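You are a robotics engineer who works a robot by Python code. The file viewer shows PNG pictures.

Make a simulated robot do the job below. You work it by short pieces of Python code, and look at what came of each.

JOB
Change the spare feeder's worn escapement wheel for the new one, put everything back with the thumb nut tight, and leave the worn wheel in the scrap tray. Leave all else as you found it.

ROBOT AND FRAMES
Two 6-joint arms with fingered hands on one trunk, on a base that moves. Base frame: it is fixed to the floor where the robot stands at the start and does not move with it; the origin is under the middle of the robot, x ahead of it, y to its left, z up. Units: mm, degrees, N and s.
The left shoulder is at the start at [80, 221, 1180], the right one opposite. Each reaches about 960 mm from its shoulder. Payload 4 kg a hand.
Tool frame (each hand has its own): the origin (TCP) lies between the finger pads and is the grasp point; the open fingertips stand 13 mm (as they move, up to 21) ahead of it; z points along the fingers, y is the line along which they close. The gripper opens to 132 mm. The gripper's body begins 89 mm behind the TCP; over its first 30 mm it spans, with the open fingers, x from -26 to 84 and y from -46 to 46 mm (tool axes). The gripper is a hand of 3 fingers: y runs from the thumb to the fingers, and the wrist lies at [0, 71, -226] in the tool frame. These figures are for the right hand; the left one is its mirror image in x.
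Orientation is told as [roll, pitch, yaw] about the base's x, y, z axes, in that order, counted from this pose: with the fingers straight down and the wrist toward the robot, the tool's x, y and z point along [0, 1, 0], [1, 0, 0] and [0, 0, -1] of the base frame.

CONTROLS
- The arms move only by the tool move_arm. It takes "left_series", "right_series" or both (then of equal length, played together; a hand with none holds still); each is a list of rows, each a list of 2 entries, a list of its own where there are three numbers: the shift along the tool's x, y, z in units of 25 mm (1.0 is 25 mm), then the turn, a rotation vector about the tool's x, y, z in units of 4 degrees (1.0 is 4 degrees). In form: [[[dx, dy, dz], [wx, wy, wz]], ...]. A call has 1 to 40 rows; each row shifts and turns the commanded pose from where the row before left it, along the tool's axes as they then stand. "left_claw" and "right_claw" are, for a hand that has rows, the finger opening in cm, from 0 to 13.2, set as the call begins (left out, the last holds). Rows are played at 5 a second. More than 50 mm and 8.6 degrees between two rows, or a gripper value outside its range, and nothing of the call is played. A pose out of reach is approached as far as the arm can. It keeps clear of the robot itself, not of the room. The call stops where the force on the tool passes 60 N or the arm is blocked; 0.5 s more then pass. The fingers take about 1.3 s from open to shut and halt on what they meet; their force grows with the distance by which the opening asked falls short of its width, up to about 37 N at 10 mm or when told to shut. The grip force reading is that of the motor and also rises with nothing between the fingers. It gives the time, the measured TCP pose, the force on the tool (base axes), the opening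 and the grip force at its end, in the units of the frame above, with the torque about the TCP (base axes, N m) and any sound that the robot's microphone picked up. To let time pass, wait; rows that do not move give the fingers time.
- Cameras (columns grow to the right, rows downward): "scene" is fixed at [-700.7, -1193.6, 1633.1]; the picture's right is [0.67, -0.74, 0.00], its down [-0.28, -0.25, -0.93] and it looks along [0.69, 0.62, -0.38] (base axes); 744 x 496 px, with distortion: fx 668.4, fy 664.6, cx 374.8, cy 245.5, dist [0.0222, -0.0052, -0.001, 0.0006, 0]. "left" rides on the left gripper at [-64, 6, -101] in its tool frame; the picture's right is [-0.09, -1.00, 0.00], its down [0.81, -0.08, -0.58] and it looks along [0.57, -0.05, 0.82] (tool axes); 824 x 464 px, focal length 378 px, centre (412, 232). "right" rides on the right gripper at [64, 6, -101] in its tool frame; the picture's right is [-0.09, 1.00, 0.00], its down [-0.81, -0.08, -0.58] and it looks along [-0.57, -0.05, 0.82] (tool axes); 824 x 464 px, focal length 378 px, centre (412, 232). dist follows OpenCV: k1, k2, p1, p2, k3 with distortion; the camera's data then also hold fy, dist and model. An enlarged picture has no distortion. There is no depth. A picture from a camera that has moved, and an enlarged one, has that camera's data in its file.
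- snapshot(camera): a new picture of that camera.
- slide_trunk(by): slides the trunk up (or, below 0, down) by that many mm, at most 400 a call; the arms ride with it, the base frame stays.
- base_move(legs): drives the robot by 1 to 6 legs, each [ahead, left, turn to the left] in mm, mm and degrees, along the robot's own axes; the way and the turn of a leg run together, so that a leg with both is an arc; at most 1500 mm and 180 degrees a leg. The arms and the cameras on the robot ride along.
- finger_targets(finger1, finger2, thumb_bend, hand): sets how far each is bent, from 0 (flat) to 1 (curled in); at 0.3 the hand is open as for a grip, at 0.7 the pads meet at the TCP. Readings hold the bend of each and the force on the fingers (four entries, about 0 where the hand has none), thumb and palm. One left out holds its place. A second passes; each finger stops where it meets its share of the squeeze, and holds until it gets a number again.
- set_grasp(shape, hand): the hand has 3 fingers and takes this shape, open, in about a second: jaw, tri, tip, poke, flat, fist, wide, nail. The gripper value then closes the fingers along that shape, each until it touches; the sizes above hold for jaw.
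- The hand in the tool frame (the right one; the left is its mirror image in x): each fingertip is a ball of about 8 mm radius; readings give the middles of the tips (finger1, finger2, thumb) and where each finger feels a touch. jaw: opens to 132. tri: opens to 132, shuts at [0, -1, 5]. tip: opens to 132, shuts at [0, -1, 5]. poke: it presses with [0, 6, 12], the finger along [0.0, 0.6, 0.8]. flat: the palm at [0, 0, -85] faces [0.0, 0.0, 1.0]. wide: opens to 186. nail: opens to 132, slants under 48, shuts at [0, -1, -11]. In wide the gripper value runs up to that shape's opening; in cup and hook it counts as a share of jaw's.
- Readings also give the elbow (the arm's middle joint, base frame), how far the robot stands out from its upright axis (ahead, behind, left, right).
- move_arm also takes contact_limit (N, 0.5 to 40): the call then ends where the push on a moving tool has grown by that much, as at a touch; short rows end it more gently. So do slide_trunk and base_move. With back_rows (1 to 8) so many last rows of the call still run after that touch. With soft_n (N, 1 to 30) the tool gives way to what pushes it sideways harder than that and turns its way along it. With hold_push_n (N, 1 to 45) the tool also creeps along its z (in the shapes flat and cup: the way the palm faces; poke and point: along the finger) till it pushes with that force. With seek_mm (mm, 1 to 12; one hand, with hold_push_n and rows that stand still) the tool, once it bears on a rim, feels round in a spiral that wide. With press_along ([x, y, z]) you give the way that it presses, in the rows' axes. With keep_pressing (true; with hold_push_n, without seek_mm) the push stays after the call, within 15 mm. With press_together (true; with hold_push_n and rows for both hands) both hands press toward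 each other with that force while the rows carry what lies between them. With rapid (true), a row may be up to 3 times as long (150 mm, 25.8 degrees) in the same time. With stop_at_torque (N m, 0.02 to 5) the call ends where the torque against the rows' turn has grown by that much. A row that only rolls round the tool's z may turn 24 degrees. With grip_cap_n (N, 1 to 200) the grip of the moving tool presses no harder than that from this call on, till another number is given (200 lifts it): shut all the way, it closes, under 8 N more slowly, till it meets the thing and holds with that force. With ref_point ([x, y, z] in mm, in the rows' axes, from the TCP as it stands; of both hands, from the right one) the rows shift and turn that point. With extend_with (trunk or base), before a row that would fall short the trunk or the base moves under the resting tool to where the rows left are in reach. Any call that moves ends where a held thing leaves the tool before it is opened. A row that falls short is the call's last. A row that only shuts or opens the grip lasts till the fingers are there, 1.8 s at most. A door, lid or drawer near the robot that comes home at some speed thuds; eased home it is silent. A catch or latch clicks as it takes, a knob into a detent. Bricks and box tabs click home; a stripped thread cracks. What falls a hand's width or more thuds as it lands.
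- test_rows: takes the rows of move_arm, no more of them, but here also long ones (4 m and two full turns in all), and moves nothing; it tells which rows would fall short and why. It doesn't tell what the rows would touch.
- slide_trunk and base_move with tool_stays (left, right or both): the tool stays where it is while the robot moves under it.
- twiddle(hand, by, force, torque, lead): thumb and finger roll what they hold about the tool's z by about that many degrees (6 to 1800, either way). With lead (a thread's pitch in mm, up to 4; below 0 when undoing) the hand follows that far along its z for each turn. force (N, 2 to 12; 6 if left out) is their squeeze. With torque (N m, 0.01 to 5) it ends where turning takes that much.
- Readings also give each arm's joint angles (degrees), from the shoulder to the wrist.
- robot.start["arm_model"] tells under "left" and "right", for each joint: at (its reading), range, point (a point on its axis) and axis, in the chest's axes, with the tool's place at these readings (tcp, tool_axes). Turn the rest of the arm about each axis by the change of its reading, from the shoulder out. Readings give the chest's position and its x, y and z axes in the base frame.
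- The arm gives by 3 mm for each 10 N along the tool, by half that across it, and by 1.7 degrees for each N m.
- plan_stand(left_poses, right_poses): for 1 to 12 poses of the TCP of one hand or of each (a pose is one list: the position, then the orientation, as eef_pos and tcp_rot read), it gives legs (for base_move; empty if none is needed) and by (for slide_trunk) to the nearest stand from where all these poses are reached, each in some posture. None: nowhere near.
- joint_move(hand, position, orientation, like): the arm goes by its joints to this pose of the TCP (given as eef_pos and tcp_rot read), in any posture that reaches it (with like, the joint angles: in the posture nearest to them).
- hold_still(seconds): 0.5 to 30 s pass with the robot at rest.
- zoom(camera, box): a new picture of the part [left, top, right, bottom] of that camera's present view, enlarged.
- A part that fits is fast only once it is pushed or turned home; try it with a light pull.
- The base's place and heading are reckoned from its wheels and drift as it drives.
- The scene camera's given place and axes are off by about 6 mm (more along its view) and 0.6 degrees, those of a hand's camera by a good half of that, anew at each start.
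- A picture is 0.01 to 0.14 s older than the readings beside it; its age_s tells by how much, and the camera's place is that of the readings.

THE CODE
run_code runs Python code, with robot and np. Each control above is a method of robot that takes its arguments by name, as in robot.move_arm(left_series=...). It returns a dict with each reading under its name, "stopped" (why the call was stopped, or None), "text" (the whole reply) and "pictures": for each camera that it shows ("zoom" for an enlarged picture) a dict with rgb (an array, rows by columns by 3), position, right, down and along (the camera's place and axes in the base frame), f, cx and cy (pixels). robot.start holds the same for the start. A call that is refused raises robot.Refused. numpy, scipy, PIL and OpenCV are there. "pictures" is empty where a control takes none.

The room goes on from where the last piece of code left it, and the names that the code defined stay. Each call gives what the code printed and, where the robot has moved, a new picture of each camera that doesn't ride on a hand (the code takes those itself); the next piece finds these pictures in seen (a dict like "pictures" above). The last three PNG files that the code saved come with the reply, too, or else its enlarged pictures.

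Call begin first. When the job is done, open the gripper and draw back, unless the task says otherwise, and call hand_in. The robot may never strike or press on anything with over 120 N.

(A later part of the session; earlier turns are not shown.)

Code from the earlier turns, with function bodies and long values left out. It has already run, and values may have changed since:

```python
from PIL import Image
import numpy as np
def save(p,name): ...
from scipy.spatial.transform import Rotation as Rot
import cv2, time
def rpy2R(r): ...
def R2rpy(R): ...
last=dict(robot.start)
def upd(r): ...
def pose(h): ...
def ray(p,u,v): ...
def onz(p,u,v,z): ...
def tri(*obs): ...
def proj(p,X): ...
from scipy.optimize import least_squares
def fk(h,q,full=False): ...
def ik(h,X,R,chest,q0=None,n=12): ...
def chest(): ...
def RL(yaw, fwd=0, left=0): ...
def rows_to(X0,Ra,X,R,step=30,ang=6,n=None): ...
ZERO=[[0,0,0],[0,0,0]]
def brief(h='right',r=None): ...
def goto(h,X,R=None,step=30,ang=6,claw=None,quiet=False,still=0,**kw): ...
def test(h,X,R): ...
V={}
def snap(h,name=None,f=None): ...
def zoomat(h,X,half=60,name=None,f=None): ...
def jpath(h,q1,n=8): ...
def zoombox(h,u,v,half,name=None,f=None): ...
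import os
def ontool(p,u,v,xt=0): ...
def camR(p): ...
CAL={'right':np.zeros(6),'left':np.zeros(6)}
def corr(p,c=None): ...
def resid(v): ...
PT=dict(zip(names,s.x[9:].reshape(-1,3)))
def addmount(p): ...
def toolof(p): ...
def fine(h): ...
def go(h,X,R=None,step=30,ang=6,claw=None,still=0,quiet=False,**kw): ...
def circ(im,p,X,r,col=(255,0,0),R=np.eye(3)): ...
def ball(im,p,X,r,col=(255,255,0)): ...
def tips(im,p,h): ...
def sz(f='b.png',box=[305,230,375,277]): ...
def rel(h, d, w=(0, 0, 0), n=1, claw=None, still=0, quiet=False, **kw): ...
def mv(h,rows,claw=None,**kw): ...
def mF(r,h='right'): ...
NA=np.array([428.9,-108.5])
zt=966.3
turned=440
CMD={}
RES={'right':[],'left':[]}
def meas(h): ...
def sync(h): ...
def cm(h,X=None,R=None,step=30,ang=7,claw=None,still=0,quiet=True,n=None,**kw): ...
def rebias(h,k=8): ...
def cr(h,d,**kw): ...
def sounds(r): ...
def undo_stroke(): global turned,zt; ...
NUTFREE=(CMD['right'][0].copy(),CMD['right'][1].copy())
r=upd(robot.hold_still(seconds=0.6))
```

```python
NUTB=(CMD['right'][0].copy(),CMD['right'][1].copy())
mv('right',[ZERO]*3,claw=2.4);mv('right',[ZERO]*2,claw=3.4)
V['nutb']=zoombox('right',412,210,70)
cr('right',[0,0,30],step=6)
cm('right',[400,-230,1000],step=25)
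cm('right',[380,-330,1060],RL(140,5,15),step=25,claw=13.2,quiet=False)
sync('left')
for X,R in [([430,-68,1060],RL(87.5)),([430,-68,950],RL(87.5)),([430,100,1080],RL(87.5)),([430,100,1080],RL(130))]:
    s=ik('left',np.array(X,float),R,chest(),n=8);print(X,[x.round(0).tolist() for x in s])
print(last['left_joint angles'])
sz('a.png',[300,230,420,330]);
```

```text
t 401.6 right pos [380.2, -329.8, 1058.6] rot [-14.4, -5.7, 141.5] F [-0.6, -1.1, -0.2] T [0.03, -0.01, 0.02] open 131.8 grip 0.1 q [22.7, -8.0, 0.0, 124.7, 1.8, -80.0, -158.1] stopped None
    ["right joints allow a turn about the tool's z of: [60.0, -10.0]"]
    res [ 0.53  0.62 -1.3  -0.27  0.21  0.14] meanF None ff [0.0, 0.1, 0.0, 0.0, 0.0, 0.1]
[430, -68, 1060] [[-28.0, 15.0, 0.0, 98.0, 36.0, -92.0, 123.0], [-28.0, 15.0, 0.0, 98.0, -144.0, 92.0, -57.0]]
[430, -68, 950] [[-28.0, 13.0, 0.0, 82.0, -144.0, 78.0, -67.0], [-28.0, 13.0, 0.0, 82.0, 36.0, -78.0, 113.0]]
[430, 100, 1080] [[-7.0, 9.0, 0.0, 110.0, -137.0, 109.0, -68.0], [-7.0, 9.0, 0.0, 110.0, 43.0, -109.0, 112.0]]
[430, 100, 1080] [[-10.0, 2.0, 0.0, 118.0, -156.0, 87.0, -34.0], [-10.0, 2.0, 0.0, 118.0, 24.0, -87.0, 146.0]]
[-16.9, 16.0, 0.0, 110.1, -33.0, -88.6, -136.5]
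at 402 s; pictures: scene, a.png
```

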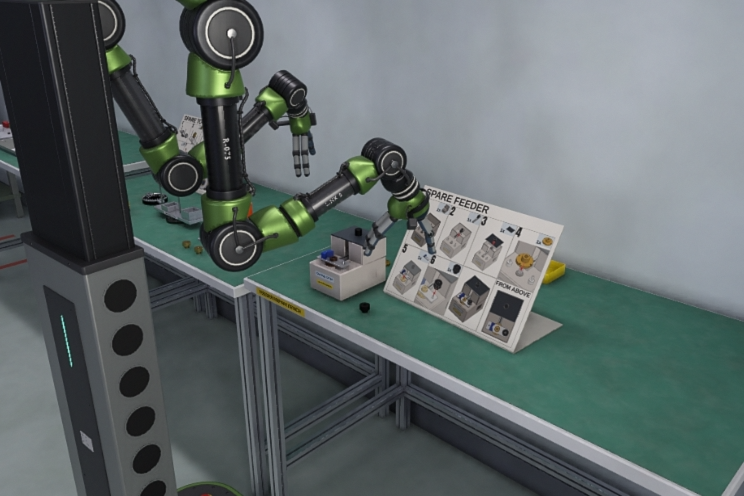

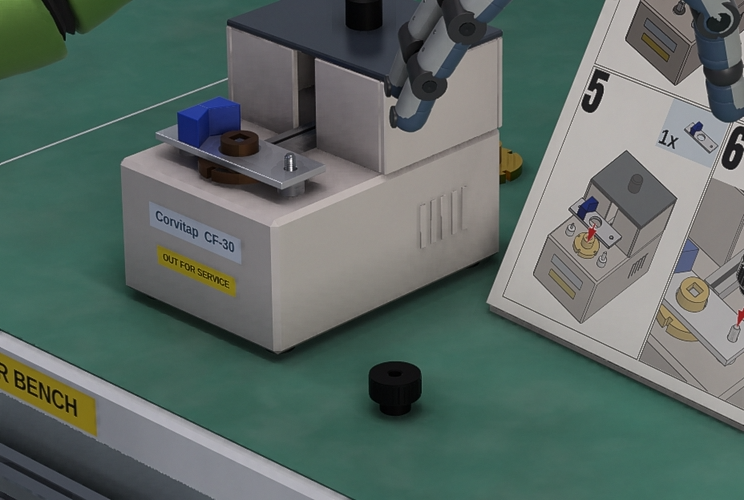

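```python
X=np.array([450,120,1130.]);R=RL(125,5,0)
s=ik('left',X,R,chest(),n=10);print([x.round(0).tolist() for x in s])
ql=[x for x in s if x[5]<0][0];jpath('left',ql,10)
```

```text
[[-6.0, 6.0, 0.0, 122.0, -152.0, 93.0, -40.0], [-6.0, 6.0, 0.0, 122.0, 28.0, -93.0, 140.0]]
0.0 [ 539.  133. 1152.] f [ 477.   87. 1130.] th [ 605.  179. 1153.] wr [ 443.   92. 1364.] el [ 157.  179. 1192.]
0.1 [ 558.   90. 1158.] f [ 514.   23. 1153.] th [ 609.  152. 1146.] wr [ 439.  101. 1362.] el [ 152.  183. 1190.]
0.2 [ 580.   65. 1180.] f [ 558.  -10. 1200.] th [ 613.  130. 1146.] wr [ 434.  111. 1360.] el [ 147.  187. 1188.]
0.3 [ 601.   62. 1207.] f [ 601.   -4. 1254.] th [ 616.  117. 1150.] wr [ 429.  120. 1359.] el [ 141.  191. 1185.]
0.4 [ 615.   79. 1227.] f [ 633.   38. 1295.] th [ 615.  112. 1153.] wr [ 424.  129. 1357.] el [ 135.  194. 1183.]
0.5 [ 619.  109. 1233.] f [ 648.  103. 1308.] th [ 610.  111. 1153.] wr [ 419.  137. 1356.] el [ 129.  197. 1181.]
0.6 [ 609.  140. 1221.] f [ 639.  172. 1289.] th [ 598.  111. 1147.] wr [ 414.  146. 1355.] el [ 123.  201. 1179.]
0.7 [ 584.  163. 1196.] f [ 605.  223. 1244.] th [ 579.  107. 1138.] wr [ 408.  154. 1354.] el [ 117.  204. 1177.]
0.8 [ 546.  168. 1165.] f [ 550.  245. 1188.] th [ 555.   97. 1128.] wr [ 402.  162. 1353.] el [ 110.  206. 1176.]
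0.9 [ 499.  152. 1140.] f [ 479.  230. 1140.] th [ 527.   79. 1122.] wr [ 396.  170. 1352.] el [ 104.  209. 1174.]
1.0 [ 450.  120. 1130.] f [ 405.  186. 1116.] th [ 497.   54. 1124.] wr [ 390.  178. 1351.] el [  98.  211. 1173.]
at 402 s; pictures: none, as the robot has not moved
```

```python
r=upd(robot.joint_move(hand='left',position=X.tolist(),orientation=R2rpy(R).tolist(),like=ql.tolist()));brief('left')
CMD['left']=(X.copy(),R.copy());RES['left']=[]
cm('left',[420,20,1080],RL(110),quiet=False)
cm('left',[430,-70,1040],RL(87.5),still=2,quiet=False)
snap('left','lp0','a.png');zoomat('left',np.array([430,-70,945.]),100,'lp1','b.png');
```

```text
t 407.6 left pos [450.3, 120.2, 1129.9] rot [-4.2, 2.8, 124.8] F [0.2, 0.1, 0.0] T [-0.02, 0.0, -0.03] open 131.7 grip 0.0 q [-6.3, 5.4, 0.0, 122.5, 28.3, -93.5, 140.4] stopped None
t 409.6 left pos [419.0, 19.7, 1079.5] rot [0.2, 0.0, 109.9] F [-1.1, 0.6, 0.5] T [0.01, 0.0, -0.03] open 131.7 grip 0.1 q [-19.5, 5.9, 0.0, 113.3, 29.7, -91.0, 137.9] stopped None
    ["left joints allow a turn about the tool's z of: [40.0, -30.0]"]
    res [-1.27 -0.11 -0.88 -0.03  0.23 -0.08] meanF None ff [0.0, 0.0, 0.0, 0.1, 0.0, 0.0]
t 411.0 left pos [429.1, -70.2, 1040.9] rot [0.2, -0.4, 87.6] F [0.4, 0.4, 0.1] T [0.01, 0.01, -0.02] open 131.7 grip 0.0 q [-28.0, 14.1, 0.0, 95.8, 35.1, -90.0, 122.3] stopped None
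    ["left joints allow a turn about the tool's z of: [40.0, -50.0]"]
    res [-0.69 -0.18  0.68  0.34  0.18  0.11] meanF [0.38, -0.97, -0.24] ff [0.0, 0.0, 0.0, 0.0, 0.0, 0.1]
at 411 s; pictures: scene, a.png, b.png
```

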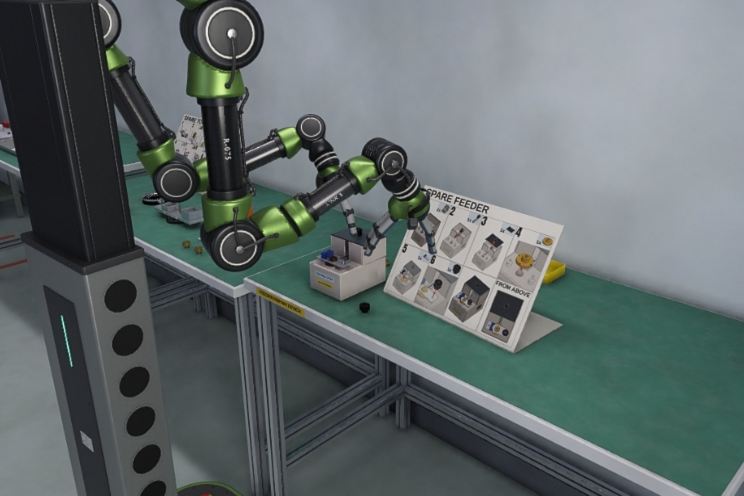

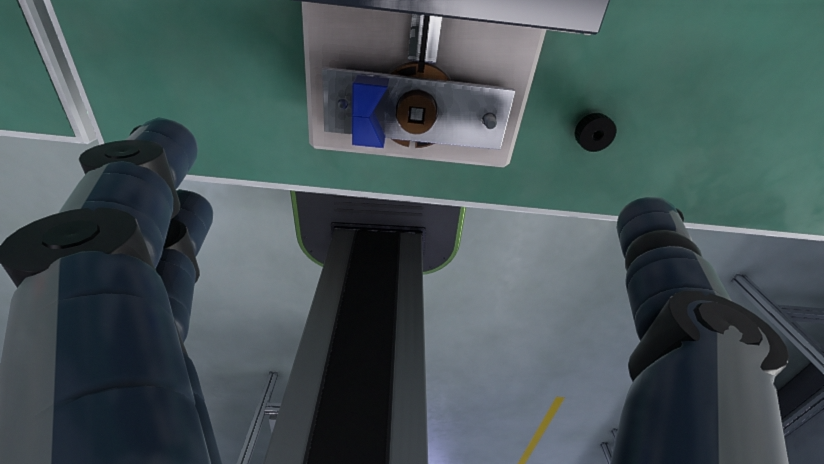

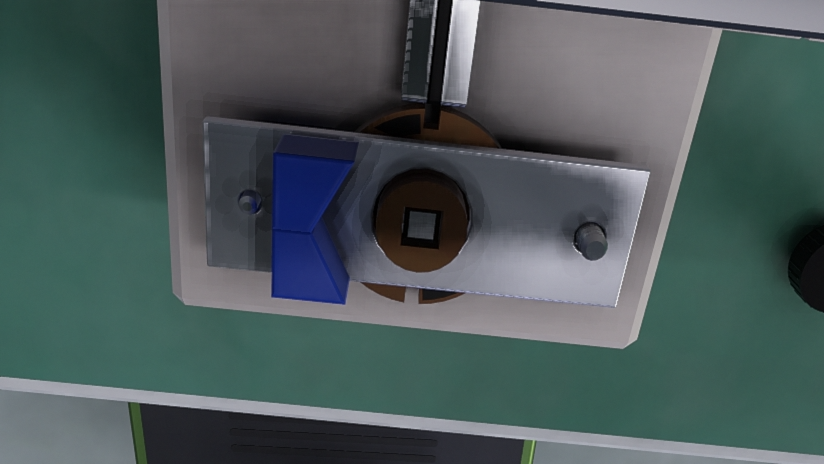

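```python
upd(robot.set_grasp(shape='jaw',hand='left'))
cm('left',[430,-70,1000],still=5,claw=10.6,quiet=False)
zoomat('left',np.array([430,-70,945.]),110,'lp2','a.png')
cm('left',[430,-70,972],still=2,step=8,quiet=False,contact_limit=5)
z=zoomat('left',np.array([430,-70,945.]),140,'lp3','b.png');print(last['left_fingertips'])
sz('c.png');
```

```text
t 413.4 left pos [429.9, -69.5, 1000.1] rot [0.1, -0.2, 87.6] F [0.1, 0.3, 0.9] T [0.01, -0.01, -0.01] open 106.1 grip 0.1 q [-28.0, 13.1, 0.0, 90.2, 35.4, -84.5, 118.4] stopped None
    ["left joints allow a turn about the tool's z of: [50.0, -50.0]"]
    res [-0.22  0.03  0.13  0.24  0.14  0.16] meanF [-0.01, -0.07, -0.31] ff [0.0, 0.1, 0.1, 0.0, 0.0, 0.0]
t 415.1 left pos [430.5, -70.6, 972.8] rot [0.1, -0.2, 87.6] F [0.5, -1.0, -0.6] T [-0.01, -0.04, 0.02] open 106.9 grip 0.1 q [-28.0, 12.7, 0.0, 86.1, 35.7, -80.9, 115.9] stopped None
    ["left joints allow a turn about the tool's z of: [60.0, -50.0]"]
    res [ 0.18 -0.33  0.46  0.21  0.11  0.11] meanF [0.07, 0.39, 0.01] ff [0.1, 0.0, 0.0, 0.0, 0.0, 0.0]
[[-12.2, 61.4, 4.4], [12.2, 60.6, 5.0], [0.4, -62.4, 4.2]]
at 415 s; pictures: scene, a.png, b.png, c.png
```

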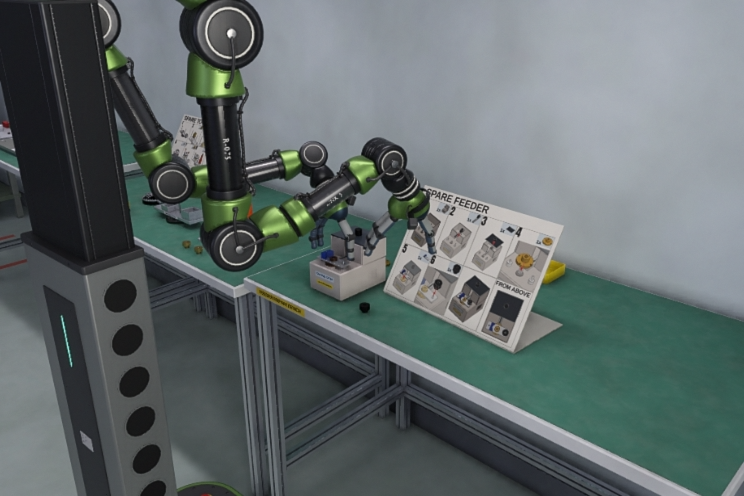

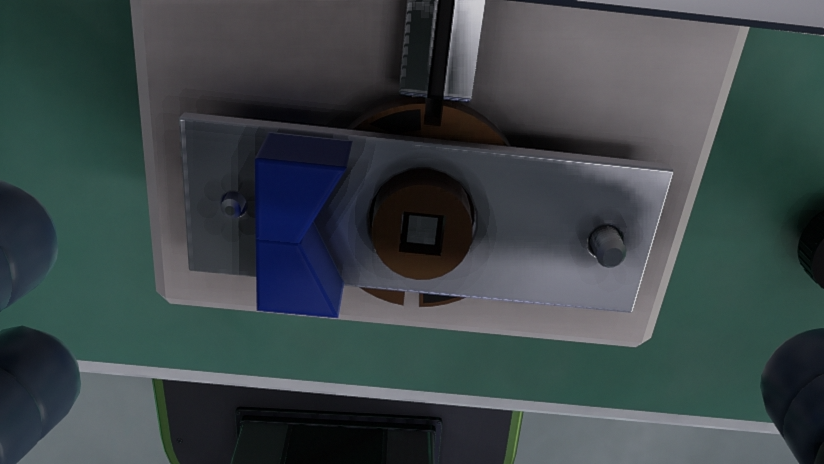

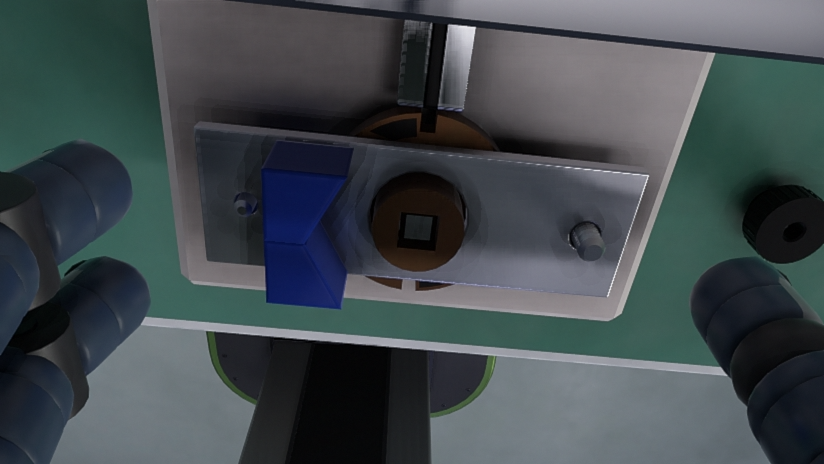

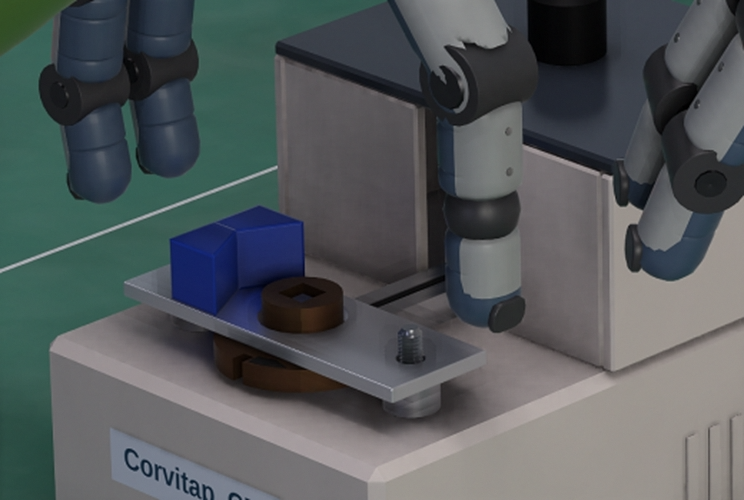

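```python
OL={'shaft':{'lp1':(421,225),'lp2':(422,230),'lp3':(417.5,227)},
'pFL':{'lp1':(208,266),'lp2':(189,270),'lp3':(206,260)},
'pBL':{'lp1':(205,122),'lp2':(181,120),'lp3':(194,130)},
'pFR':{'lp1':(615,305),'lp2':(632,311),'lp3':(607,296)},
'pBR':{'lp1':(649,172),'lp2':(672,172),'lp3':(648,176)},
'bBL':{'lp1':(274,153),'lp2':(256,158),'lp3':(262,168)},
'bFL':{'lp1':(272,297),'lp2':(257,311),'lp3':(267,303)},
'bBR':{'lp1':(355,160),'lp2':(348,167),'lp3':(349,177)},
'bFR':{'lp1':(345,304),'lp2':(338,317),'lp3':(341,309)},
'bV':{'lp1':(311,232),'lp2':(299,244),'lp3':(304,244)},
'hub':{'lp1':(421.5,228),'lp2':(422,234),'lp3':(417.5,232)}}
def resid(c):
    res=[]
    for k,o in OL.items():
        for n,uv in o.items(): res+=list(proj(corr(V[n],c),PT[k])-uv)
    return np.r_[res,c[:3]/1.,c[3:]/.1]
s=least_squares(resid,np.zeros(6),loss='soft_l1',f_scale=2);print(s.x,np.sqrt(np.mean(s.fun**2)))
CAL['left']=s.x.copy()
z=V['lp3'];im=z['rgb'].copy();tips(im,z,'left')
for k in OL: cv2.circle(im,tuple(proj(corr(z),PT[k]).round().astype(int).tolist()),2,(255,0,0),-1)
Image.fromarray(im).save('a.png')
for n in ('lp1','lp2','lp3'):
    P=np.array([onz(corr(V[n]),*OL[k][n],944.4) for k in ('pFL','pBL','pFR','pBR')]);d=(P[0]+P[1]-P[2]-P[3])/2
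    print(P.mean(0),np.linalg.norm(d),np.degrees(np.arctan2(d[1],d[0])),np.linalg.norm(P[0]-P[1]),np.linalg.norm(P[2]-P[3]))
```

```text
[-0.54  2.    4.8   0.11 -0.24 -0.3 ] 2.4563087974858138
[429.93 -70.21 944.4 ] 93.82184202375187 87.38454217982195 30.921974317717265 30.084012877244277
[429.19 -70.26 944.4 ] 94.03830444025034 87.56857395774428 30.772173627073848 30.31253804144957
[430.37 -69.53 944.4 ] 93.25165928969801 87.45735537518198 30.01073415455999 29.832841879887294
at 415 s; pictures: a.png
```

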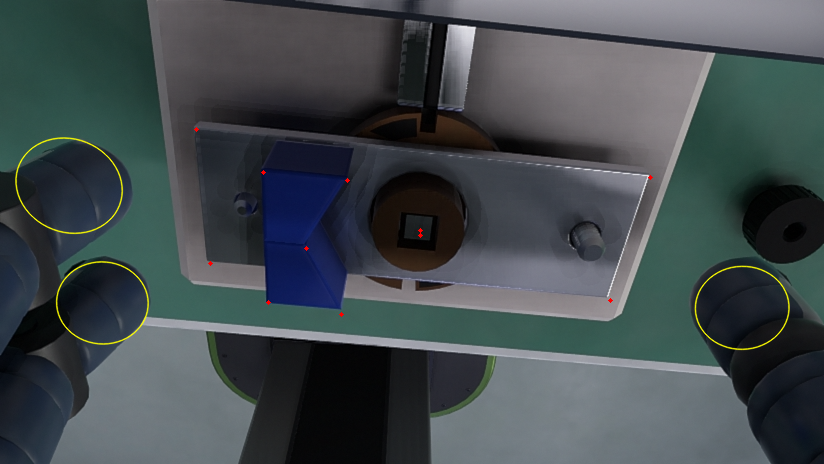

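```python
print(rebias('left',3))
cm('left',[429.9,-69.8,955],RL(87.5),step=6,still=1,contact_limit=4)
cm('left',[429.9,-69.8,947.7],RL(87.5),step=2,still=2,claw=10.0,contact_limit=3,quiet=False)
z=zoomat('left',np.array([430,-70,945.]),150,'lp4');im=z['rgb'].copy();tips(im,z,'left');Image.fromarray(im).save('a.png')
sz('b.png');
```

```text
[-0.24 -0.16  0.42  0.26  0.14  0.13]
t 417.6 left pos [429.5, -69.4, 945.8] rot [-0.2, 0.0, 87.3] F [0.6, -0.3, 0.6] T [0.01, 0.04, 0.0] open 98.1 grip 0.2 q [-27.8, 12.6, 0.0, 82.0, 36.6, -77.6, 112.5] stopped None
    ["left joints allow a turn about the tool's z of: [70.0, -50.0]"]
    res [ 0.12  0.53 -1.   -0.06 -0.19 -0.28] meanF [-0.19, -0.08, -0.01] ff [0.0, 0.0, 0.0, 0.0, 0.1, 0.0]
at 418 s; pictures: scene, a.png, b.png
```

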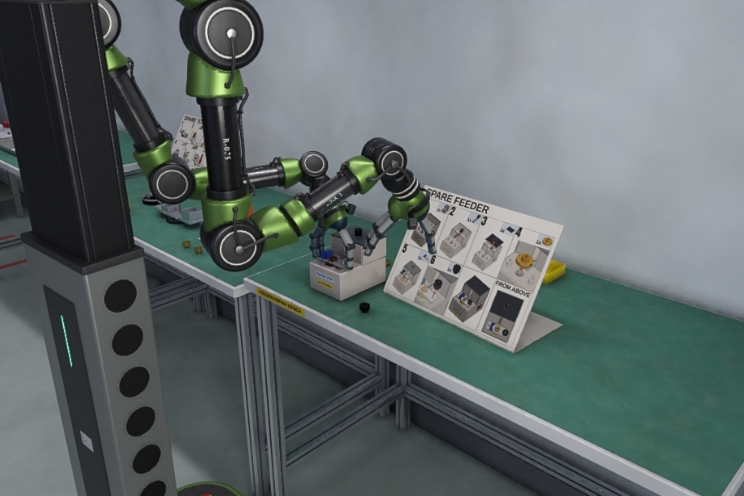

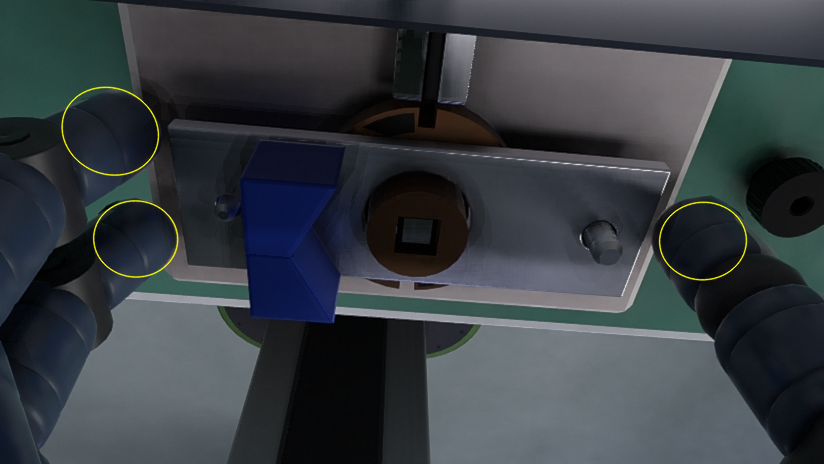

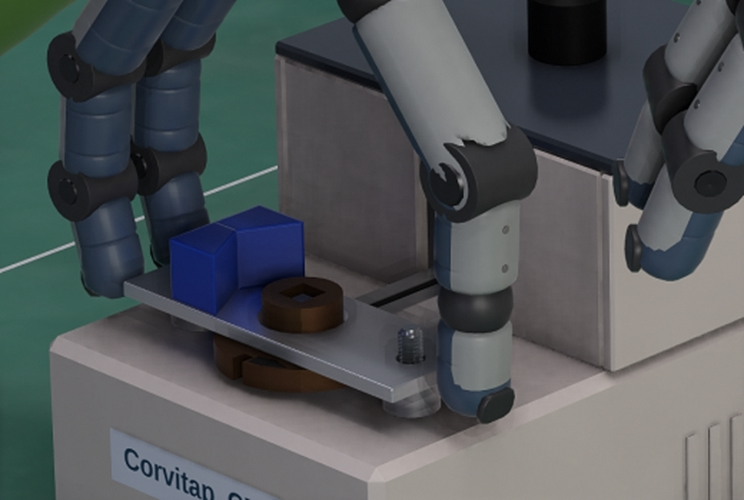

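```python
cr('left',[-1.2,0,0],still=1)
r=mv('left',[ZERO]*4,claw=0,grip_cap_n=8);brief('left');print(r['left_touch'],r['left_fingertips'],r['left_finger forces'],mF(r,'left'))
z=zoomat('left',np.array([430,-70,945.]),150,'lp5');im=z['rgb'].copy();tips(im,z,'left');Image.fromarray(im).save('a.png')
SP0=sz('b.png');
```

```text
t 419.7 left pos [428.6, -68.8, 947.3] rot [-0.2, 0.0, 87.3] F [-0.2, 0.3, -0.1] T [-0.03, 0.0, 0.01] open 90.2 grip 7.7 q [-27.9, 12.3, 0.0, 82.4, 36.5, -77.7, 112.7] stopped None
    ["left joints allow a turn about the tool's z of: [70.0, -50.0]"]
[[-12.2, 48.0, 4.9], [11.8, 48.5, 4.6], [-0.5, -47.6, 4.4]] [[-12.1, 54.4, 5.3], [12.1, 54.0, 5.1], [0.1, -53.7, 4.2]] [4.1, 4.1, 0.0, 0.0, 8.2, 0.0] [-0.33 -0.03  0.4 ]
at 420 s; pictures: scene, a.png, b.png
```

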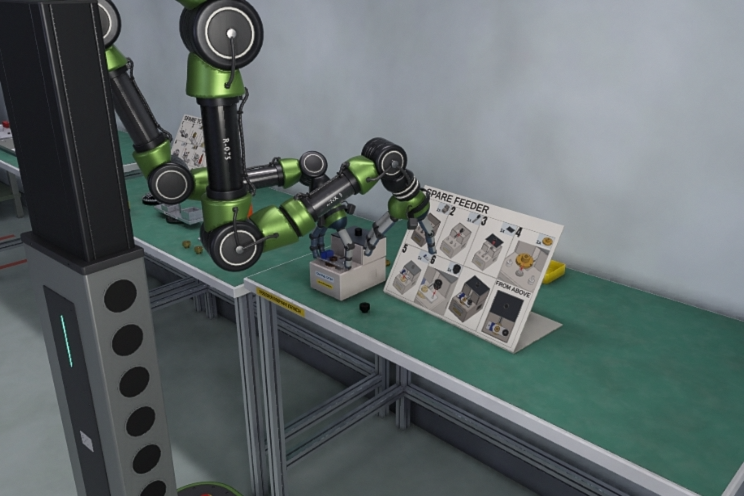

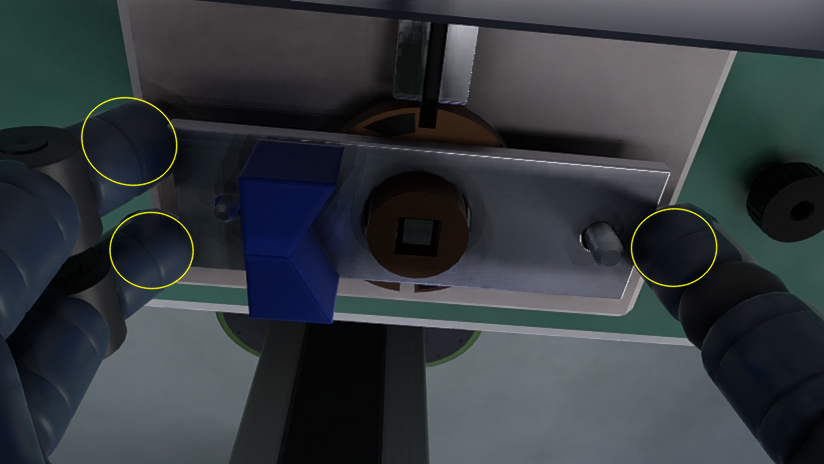

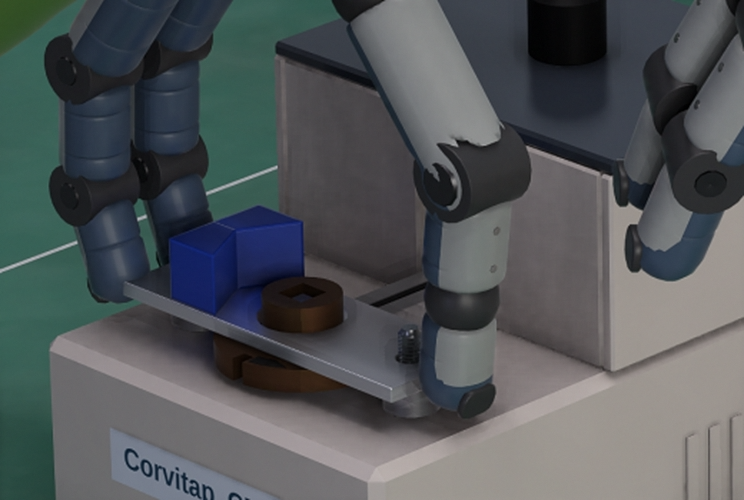

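```python
PLATE0=(CMD['left'][0].copy(),CMD['left'][1].copy());PREF={}
LB=[148,63,681,363]
def lz(f=None):
    r=robot.zoom(camera='left',box=LB);z=r['pictures']['zoom'];z['tcp']=pose('left');z['hand']='left'
    if f: save(z,f)
    return z
PREF[0]=(lz(),SP0)
for dz in (5,10,16,26):
    r=cm('left',PLATE0[0]+[0,0,dz],step=1.5,still=3,contact_limit=4)
    print(dz,r['stopped'],mF(r,'left'),r['left_finger forces'],RES['left'][-1] if RES['left'] else None)
    PREF[dz]=(lz('a.png'),sz('b.png'))
    if r['stopped']: break
save(PREF[16][1],'c.png')
```

```text
5 None [ 0.62 -0.11 -0.43] [4.0, 4.0, 0.1, 0.0, 8.0, 0.1] [-0.64  0.72 -1.74 -0.02 -0.16 -0.29]
10 None [ 0.25  0.07 -0.4 ] [4.2, 4.1, 0.0, 0.0, 8.0, 0.0] [ 1.33  0.72 -0.27 -0.06 -0.17 -0.23]
16 None [ 0.22 -0.32 -0.7 ] [4.2, 4.1, 0.0, 0.0, 7.9, 0.1] [ 0.11  0.91 -1.19 -0.03 -0.18 -0.18]
26 None [ 0.   -0.03 -0.39] [4.1, 4.0, 0.1, 0.0, 8.0, 0.0] [ 0.08 -0.01 -0.96 -0.05 -0.18 -0.23]
at 427 s; pictures: scene, a.png, b.png, c.png
```

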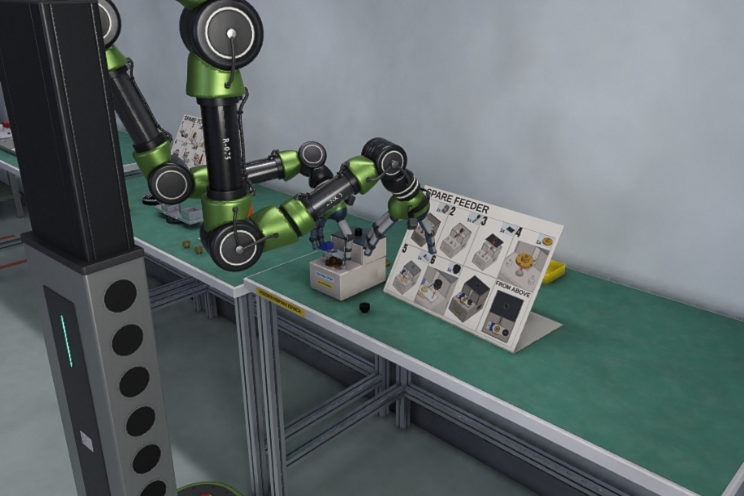

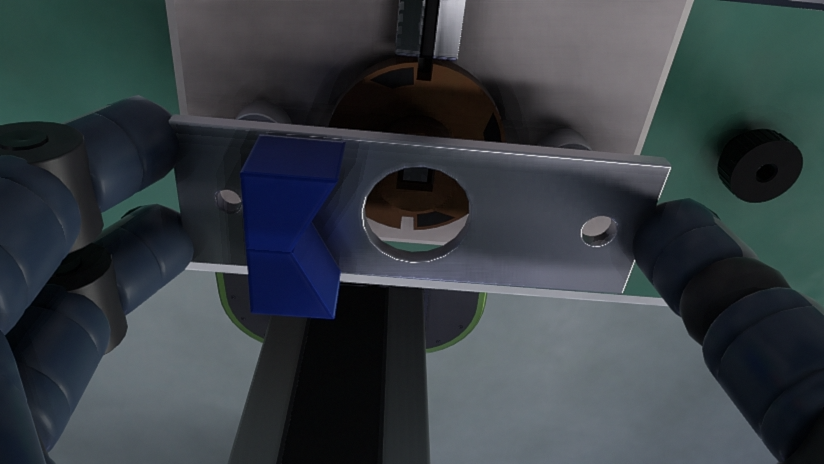

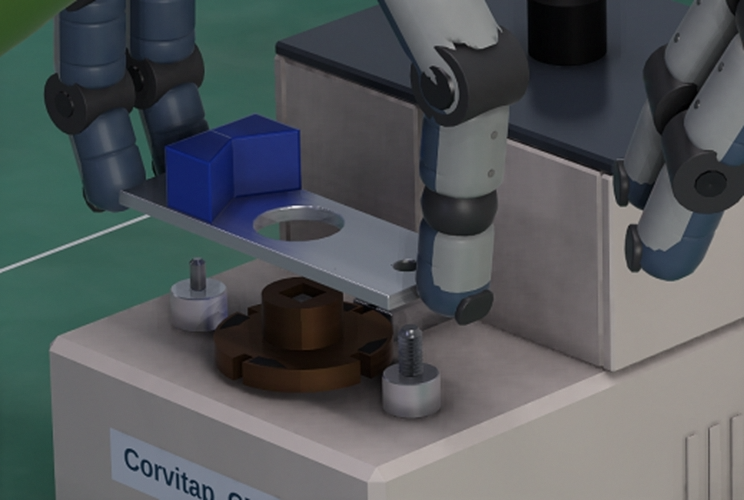

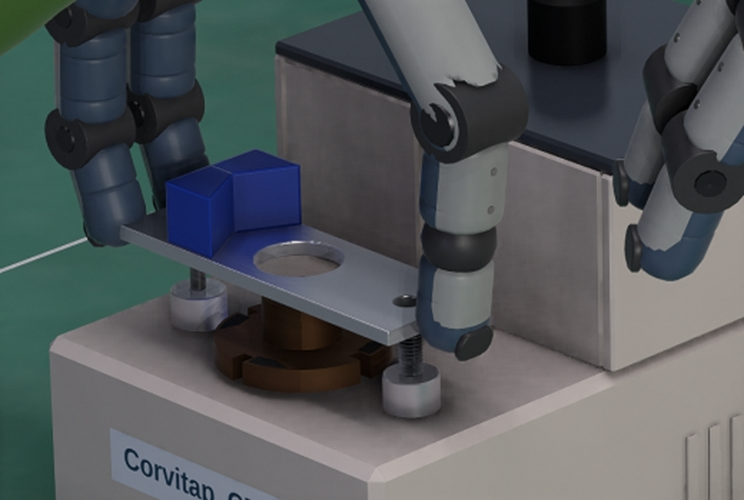

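```python
cm('left',PLATE0[0]+[-5,0,80],step=10)
cm('left',[420,190,1030],RL(120),step=15,ang=3,quiet=False)
upd(robot.set_grasp(shape='tip',hand='right'))
cm('right',[400,-200,1060],RL(135),step=20)
W=np.array([429.8,-70.1,950.3])
cm('right',[W[0],W[1],1030],RL(132.5),step=20,claw=3.2,still=4)
zoomat('right',W,70,'w0','a.png')
cm('right',[W[0],W[1],990],step=10,still=1)
cm('right',[W[0],W[1],972],step=6,still=2,contact_limit=4,quiet=False)
z=zoombox('right',412,190,80,'w1');im=z['rgb'].copy();tips(im,z,'right');circ(im,corr(z),W,10);Image.fromarray(im).save('b.png')
sz('c.png');print(np.array(RES['right'][-6:]))
```

```text
t 432.4 left pos [420.5, 191.0, 1027.8] rot [0.2, 0.1, 119.9] F [0.1, -1.0, -0.8] T [-0.03, 0.03, 0.02] open 89.7 grip 8.2 q [5.7, -1.4, 0.0, 112.5, 36.2, -91.5, 121.9] stopped None
    ["left joints allow a turn about the tool's z of: [40.0, -50.0]"]
    res [ 0.46  0.94 -2.3  -0.27  0.1  -0.11] meanF None ff [3.9, 3.9, 0.0, 0.1, 7.4, 0.0]
t 440.3 right pos [431.4, -69.4, 970.3] rot [-0.1, 0.1, 132.9] F [-0.3, -0.4, -0.3] T [0.0, -0.01, -0.02] open 32.2 grip 0.1 q [-30.0, 5.0, 0.0, 95.5, -38.9, -89.7, -106.6] stopped None
    ["right joints allow a turn about the tool's z of: [40.0, -60.0]"]
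    res [ 1.06  0.9  -1.39 -0.05 -0.1   0.37] meanF [0.28, 0.35, 0.34] ff [0.1, 0.0, 0.0, 0.1, 0.1, 0.1]
[[-0.35  1.07 -0.57  0.   -0.06  0.02]
 [ 0.53  0.62 -1.3  -0.27  0.21  0.14]
 [ 0.41  1.09 -0.13  0.14  0.08  0.13]
 [-0.31  1.55 -1.88 -0.05 -0.09  0.37]
 [ 0.85  0.31 -1.65 -0.06 -0.08  0.34]
 [ 1.06  0.9  -1.39 -0.05 -0.1   0.37]]
at 440 s; pictures: scene, a.png, b.png, c.png
```

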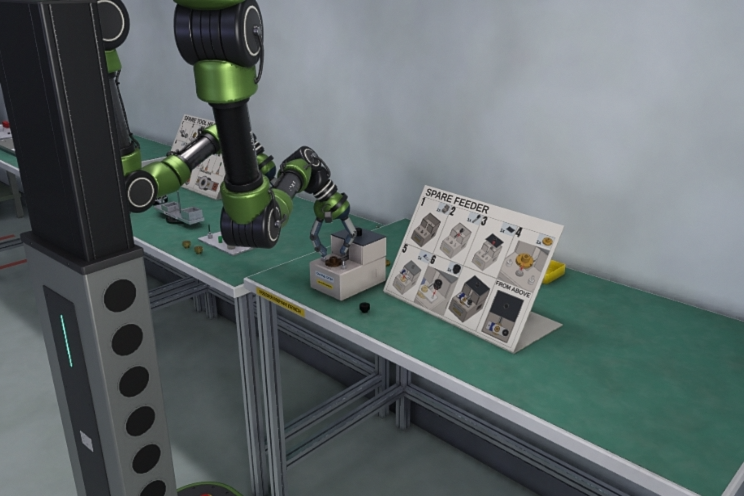

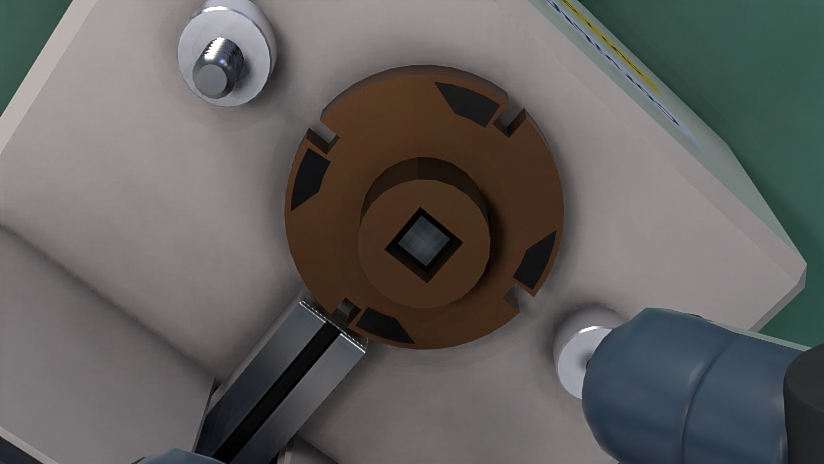

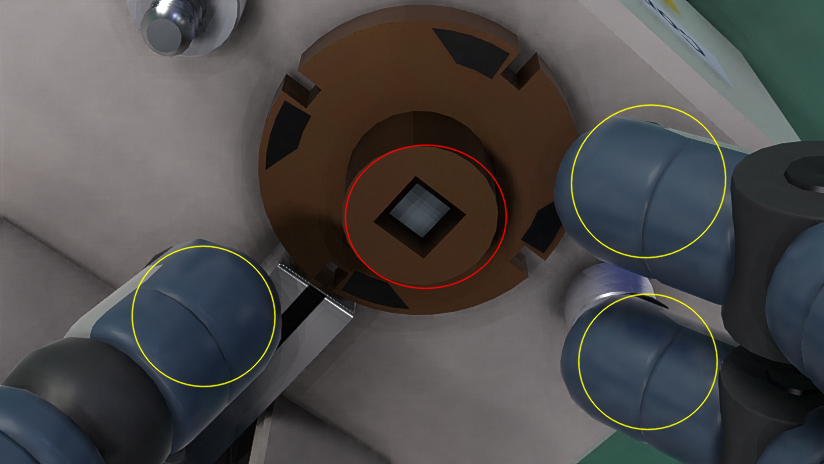

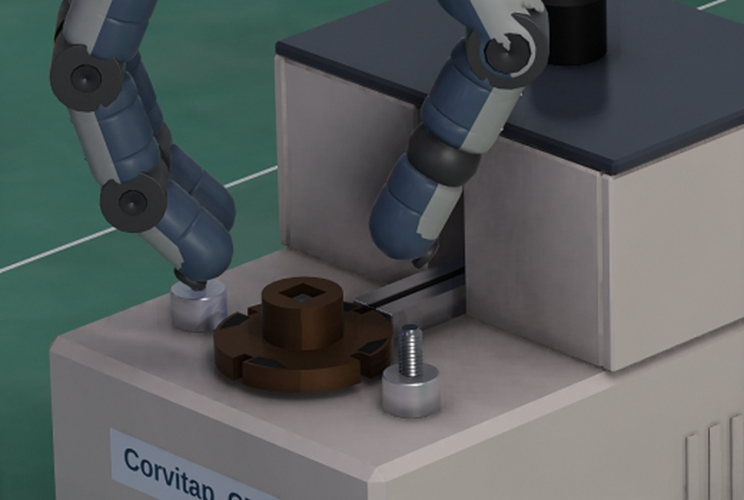

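```python
def sqr(p,uv,z):
    P=np.array([onz(corr(p),u,v,z) for u,v in uv]);e=np.roll(P,-1,0)-P
    a=np.degrees(np.angle(np.sum(np.exp(4j*np.arctan2(e[:,1],e[:,0])))))/4
    return P.mean(0),a,np.linalg.norm(e,axis=1)
print(sqr(V['w0'],[(420.5,207),(463,243),(427,283),(385,249)],950.3))
print(sqr(V['w1'],[(416,176),(466,214),(424,258),(374,221)],950.3))
print('notches',sqr(V['w0'],[(330,143),(503,131),(511,293),(350,304)],938.3))
print(rebias('right',3))
W=np.array([429.9,-70.4,950.3]);RW=RL(132.5)
G=W-RW@[0,2,0]
cm('right',[G[0],G[1],960],RW,step=4,claw=2.3,still=3,contact_limit=3)
z=zoombox('right',412,210,80,'w2');im=z['rgb'].copy();tips(im,z,'right');circ(im,corr(z),W,9.7);Image.fromarray(im).save('a.png')
r=cm('right',[G[0],G[1],951.8],RW,step=1,still=2,contact_limit=2.5,quiet=False)
z=zoombox('right',412,210,80,'w3');im=z['rgb'].copy();tips(im,z,'right');circ(im,corr(z),W,9.7);Image.fromarray(im).save('b.png')
SB=[316,245,351,269]
sz('c.png',SB);
```

```text
(array([430.45, -70.43, 950.3 ]), np.float64(-2.779038873284365), array([8.19, 8.09, 8.1 , 8.14]))
(array([430.03, -70.76, 950.3 ]), np.float64(-2.4328141157533287), array([8.07, 8.14, 8.19, 8.07]))
notches (array([430.81, -70.24, 938.3 ]), np.float64(42.0176003621212), array([25.85, 25.41, 25.93, 25.54]))
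[ 0.53  0.92 -1.64 -0.05 -0.09  0.36]
t 444.7 right pos [431.0, -71.3, 951.2] rot [0.0, 0.1, 132.4] F [0.5, 0.6, 2.4] T [0.02, 0.03, 0.0] open 23.7 grip 0.0 q [-29.6, 4.8, 0.0, 92.8, -38.9, -87.5, -104.7] stopped None
    ["right joints allow a turn about the tool's z of: [40.0, -60.0]"]
    res [ 0.06  0.45 -0.64 -0.11 -0.02 -0.14] meanF [-0.05, 0.08, 1.04] ff [0.3, 1.2, 0.0, 0.1, 0.0, 0.0]
at 445 s; pictures: scene, a.png, b.png, c.png
```

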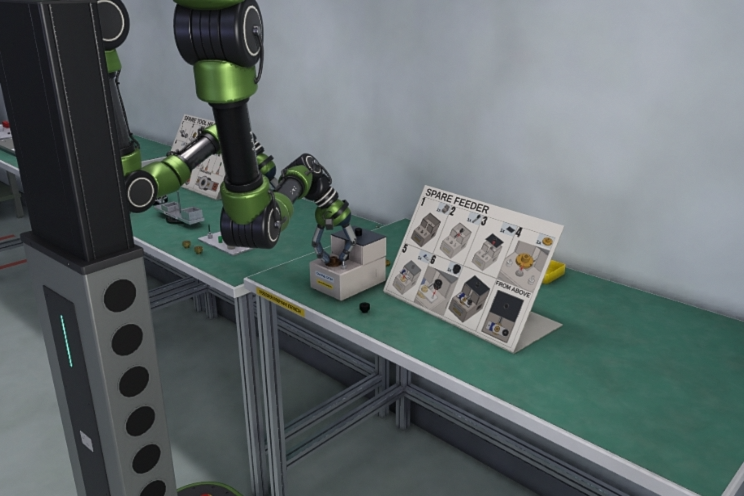

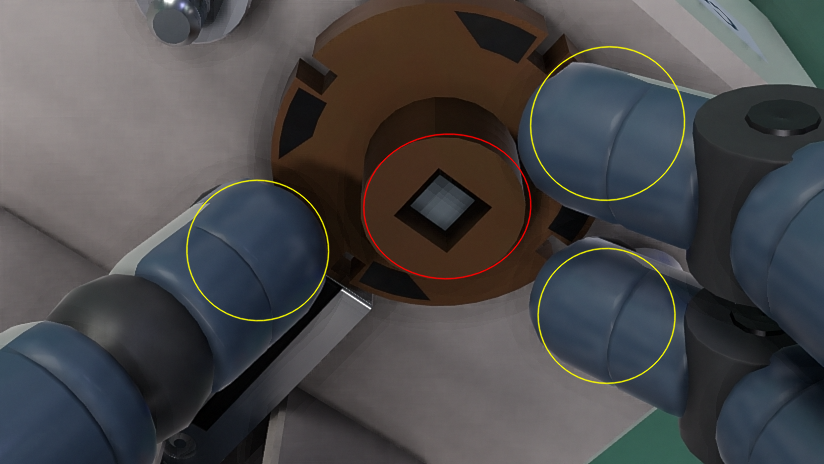

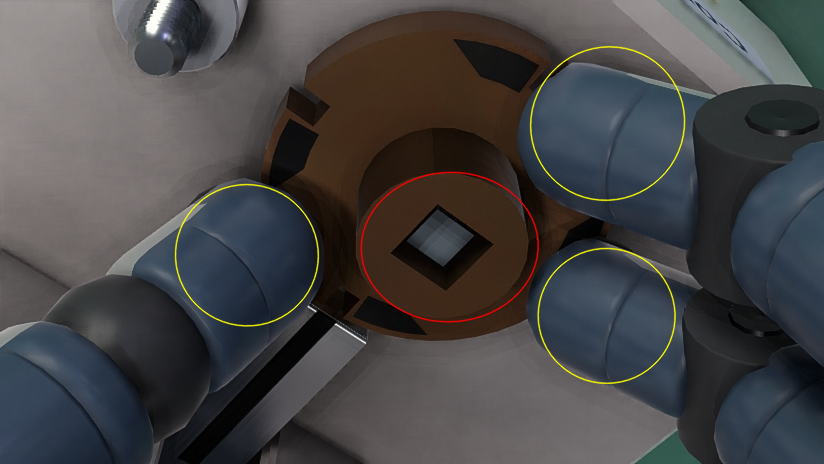

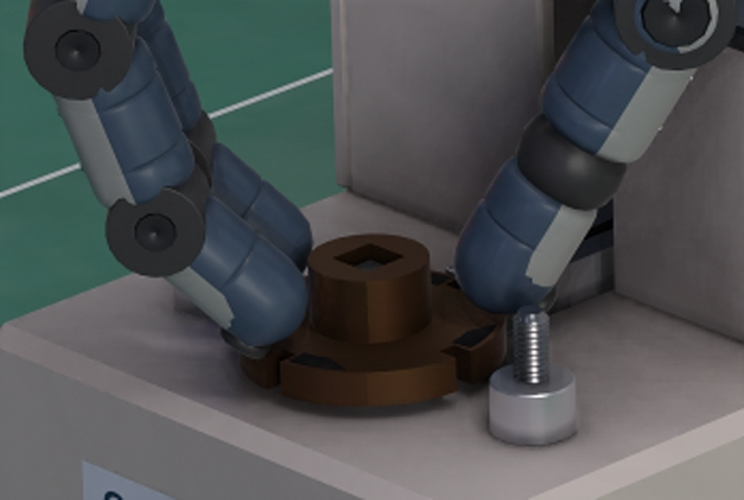

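```python
cr('right',[0,0,1.2],still=2,quiet=False)
r=mv('right',[ZERO]*4,claw=0,grip_cap_n=8);brief('right');print(r['right_touch'],r['right_fingertips'],r['right_finger forces'],mF(r))
z=zoombox('right',412,210,80,'w4','a.png');SW0=sz('b.png',SB);
```

```text
t 445.6 right pos [431.4, -71.7, 951.6] rot [0.0, 0.1, 132.4] F [0.3, 0.3, 0.3] T [-0.01, -0.01, 0.0] open 23.4 grip 0.0 q [-29.6, 4.8, 0.0, 92.8, -39.0, -87.6, -104.7] stopped None
    ["right joints allow a turn about the tool's z of: [40.0, -60.0]"]
    res [ 0.47  0.05 -1.45 -0.13 -0.03 -0.14] meanF [-0.07, 0.16, 0.08] ff [0.0, 0.0, 0.0, 0.0, 0.0, 0.1]
t 447.0 right pos [431.2, -71.4, 951.3] rot [0.0, 0.1, 132.4] F [-1.3, -0.4, -0.1] T [-0.01, -0.03, -0.03] open 14.5 grip 6.1 q [-29.6, 4.8, 0.0, 92.8, -38.9, -87.6, -104.7] stopped None
    ["right joints allow a turn about the tool's z of: [40.0, -60.0]"]
[[6.9, 9.3, 5.5], [-6.9, 9.1, 5.0], [0.2, -6.9, 3.3]] [[12.3, 14.4, 5.0], [-10.8, 13.4, 4.6], [0.2, -14.2, 3.1]] [2.1, 2.5, 0.0, 0.0, 3.8, 0.1] [-0.36  0.49  0.27]
at 447 s; pictures: scene, a.png, b.png
```

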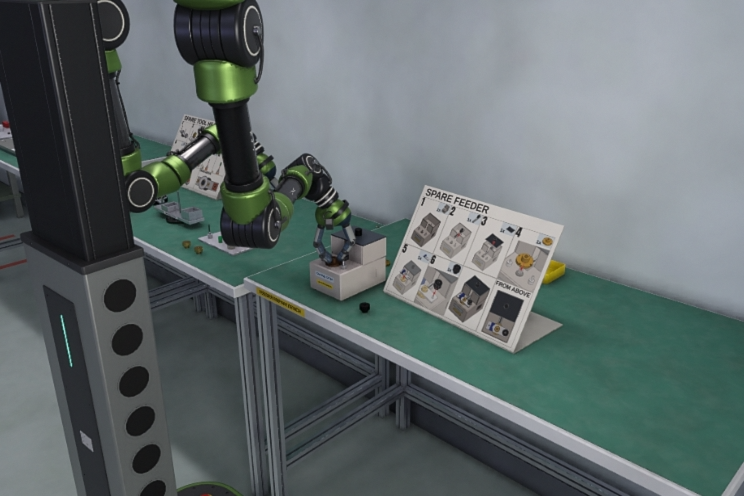

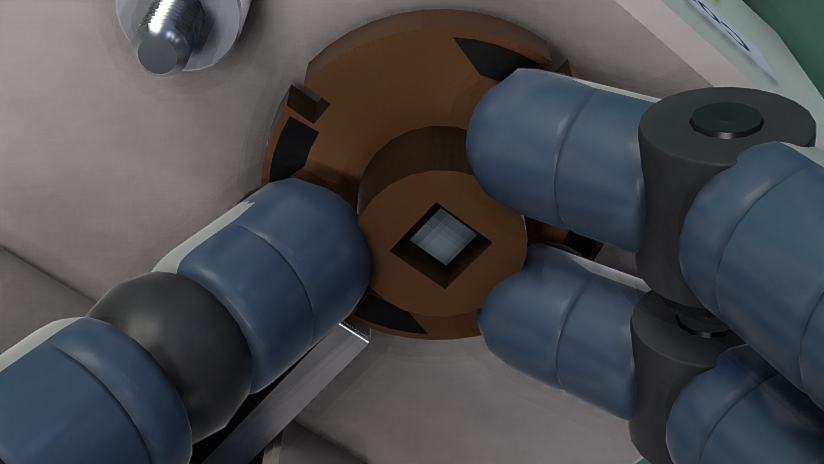

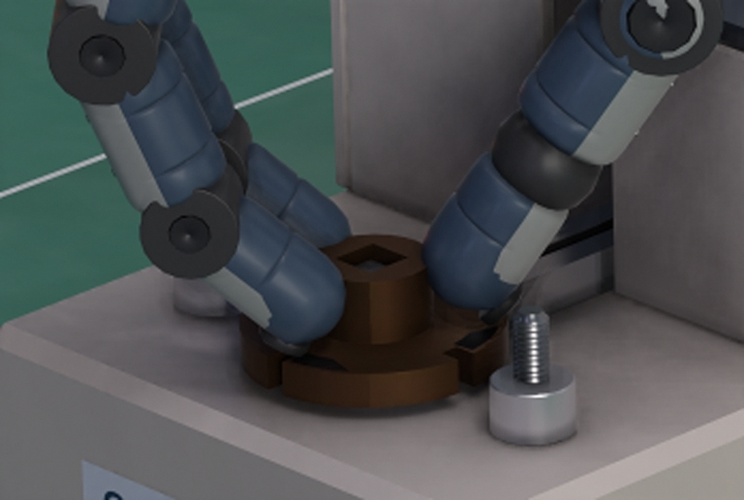

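```python
r=mv('right',[ZERO]*4);print(r['right_finger forces'],r['right_opening'])
WH0=(CMD['right'][0].copy(),CMD['right'][1].copy());WREF={}
SB2=[316,241,351,265]
WREF[0]=(zoombox('right',412,210,80),sz('b.png',SB2))
for dz in (5,11,17,22,30):
    r=cm('right',WH0[0]+[0,0,dz],step=1.5,still=3,contact_limit=3.5)
    print(dz,r['stopped'],mF(r),r['right_finger forces'],RES['right'][-1] if RES['right'] else None)
    WREF[dz]=(zoombox('right',412,210,80,f='a.png'),sz('b.png',SB2))
    if r['stopped']: break
if 22 in WREF: save(WREF[22][1],'c.png')
```

```text
[2.8, 3.0, 0.0, 0.0, 5.0, 0.0] 14.1
5 None [-1.12  1.02 -1.36] [3.4, 3.7, 0.0, 0.0, 5.1, 0.1] [ 0.48  0.12 -1.67 -0.06 -0.06 -0.16]
11 None [-0.66  0.83 -1.23] [3.5, 4.0, 0.0, 0.0, 5.2, 0.0] [ 0.24 -0.25 -0.7  -0.05 -0.07 -0.13]
17 None [ 0.49  0.04 -1.18] [3.1, 4.1, 0.0, 0.1, 6.0, 0.0] [ 0.48  0.18 -0.13 -0.11 -0.03 -0.15]
22 None [ 0.   -0.03 -1.06] [3.2, 4.1, 0.0, 0.1, 6.0, 0.1] [-0.04 -0.12 -0.6  -0.08 -0.04 -0.16]
30 None [-0.13 -0.15 -1.07] [2.9, 4.4, 0.1, 0.0, 6.0, 0.0] [-0.06  0.39 -1.58 -0.08 -0.07 -0.14]
at 457 s; pictures: scene, a.png, b.png, c.png
```

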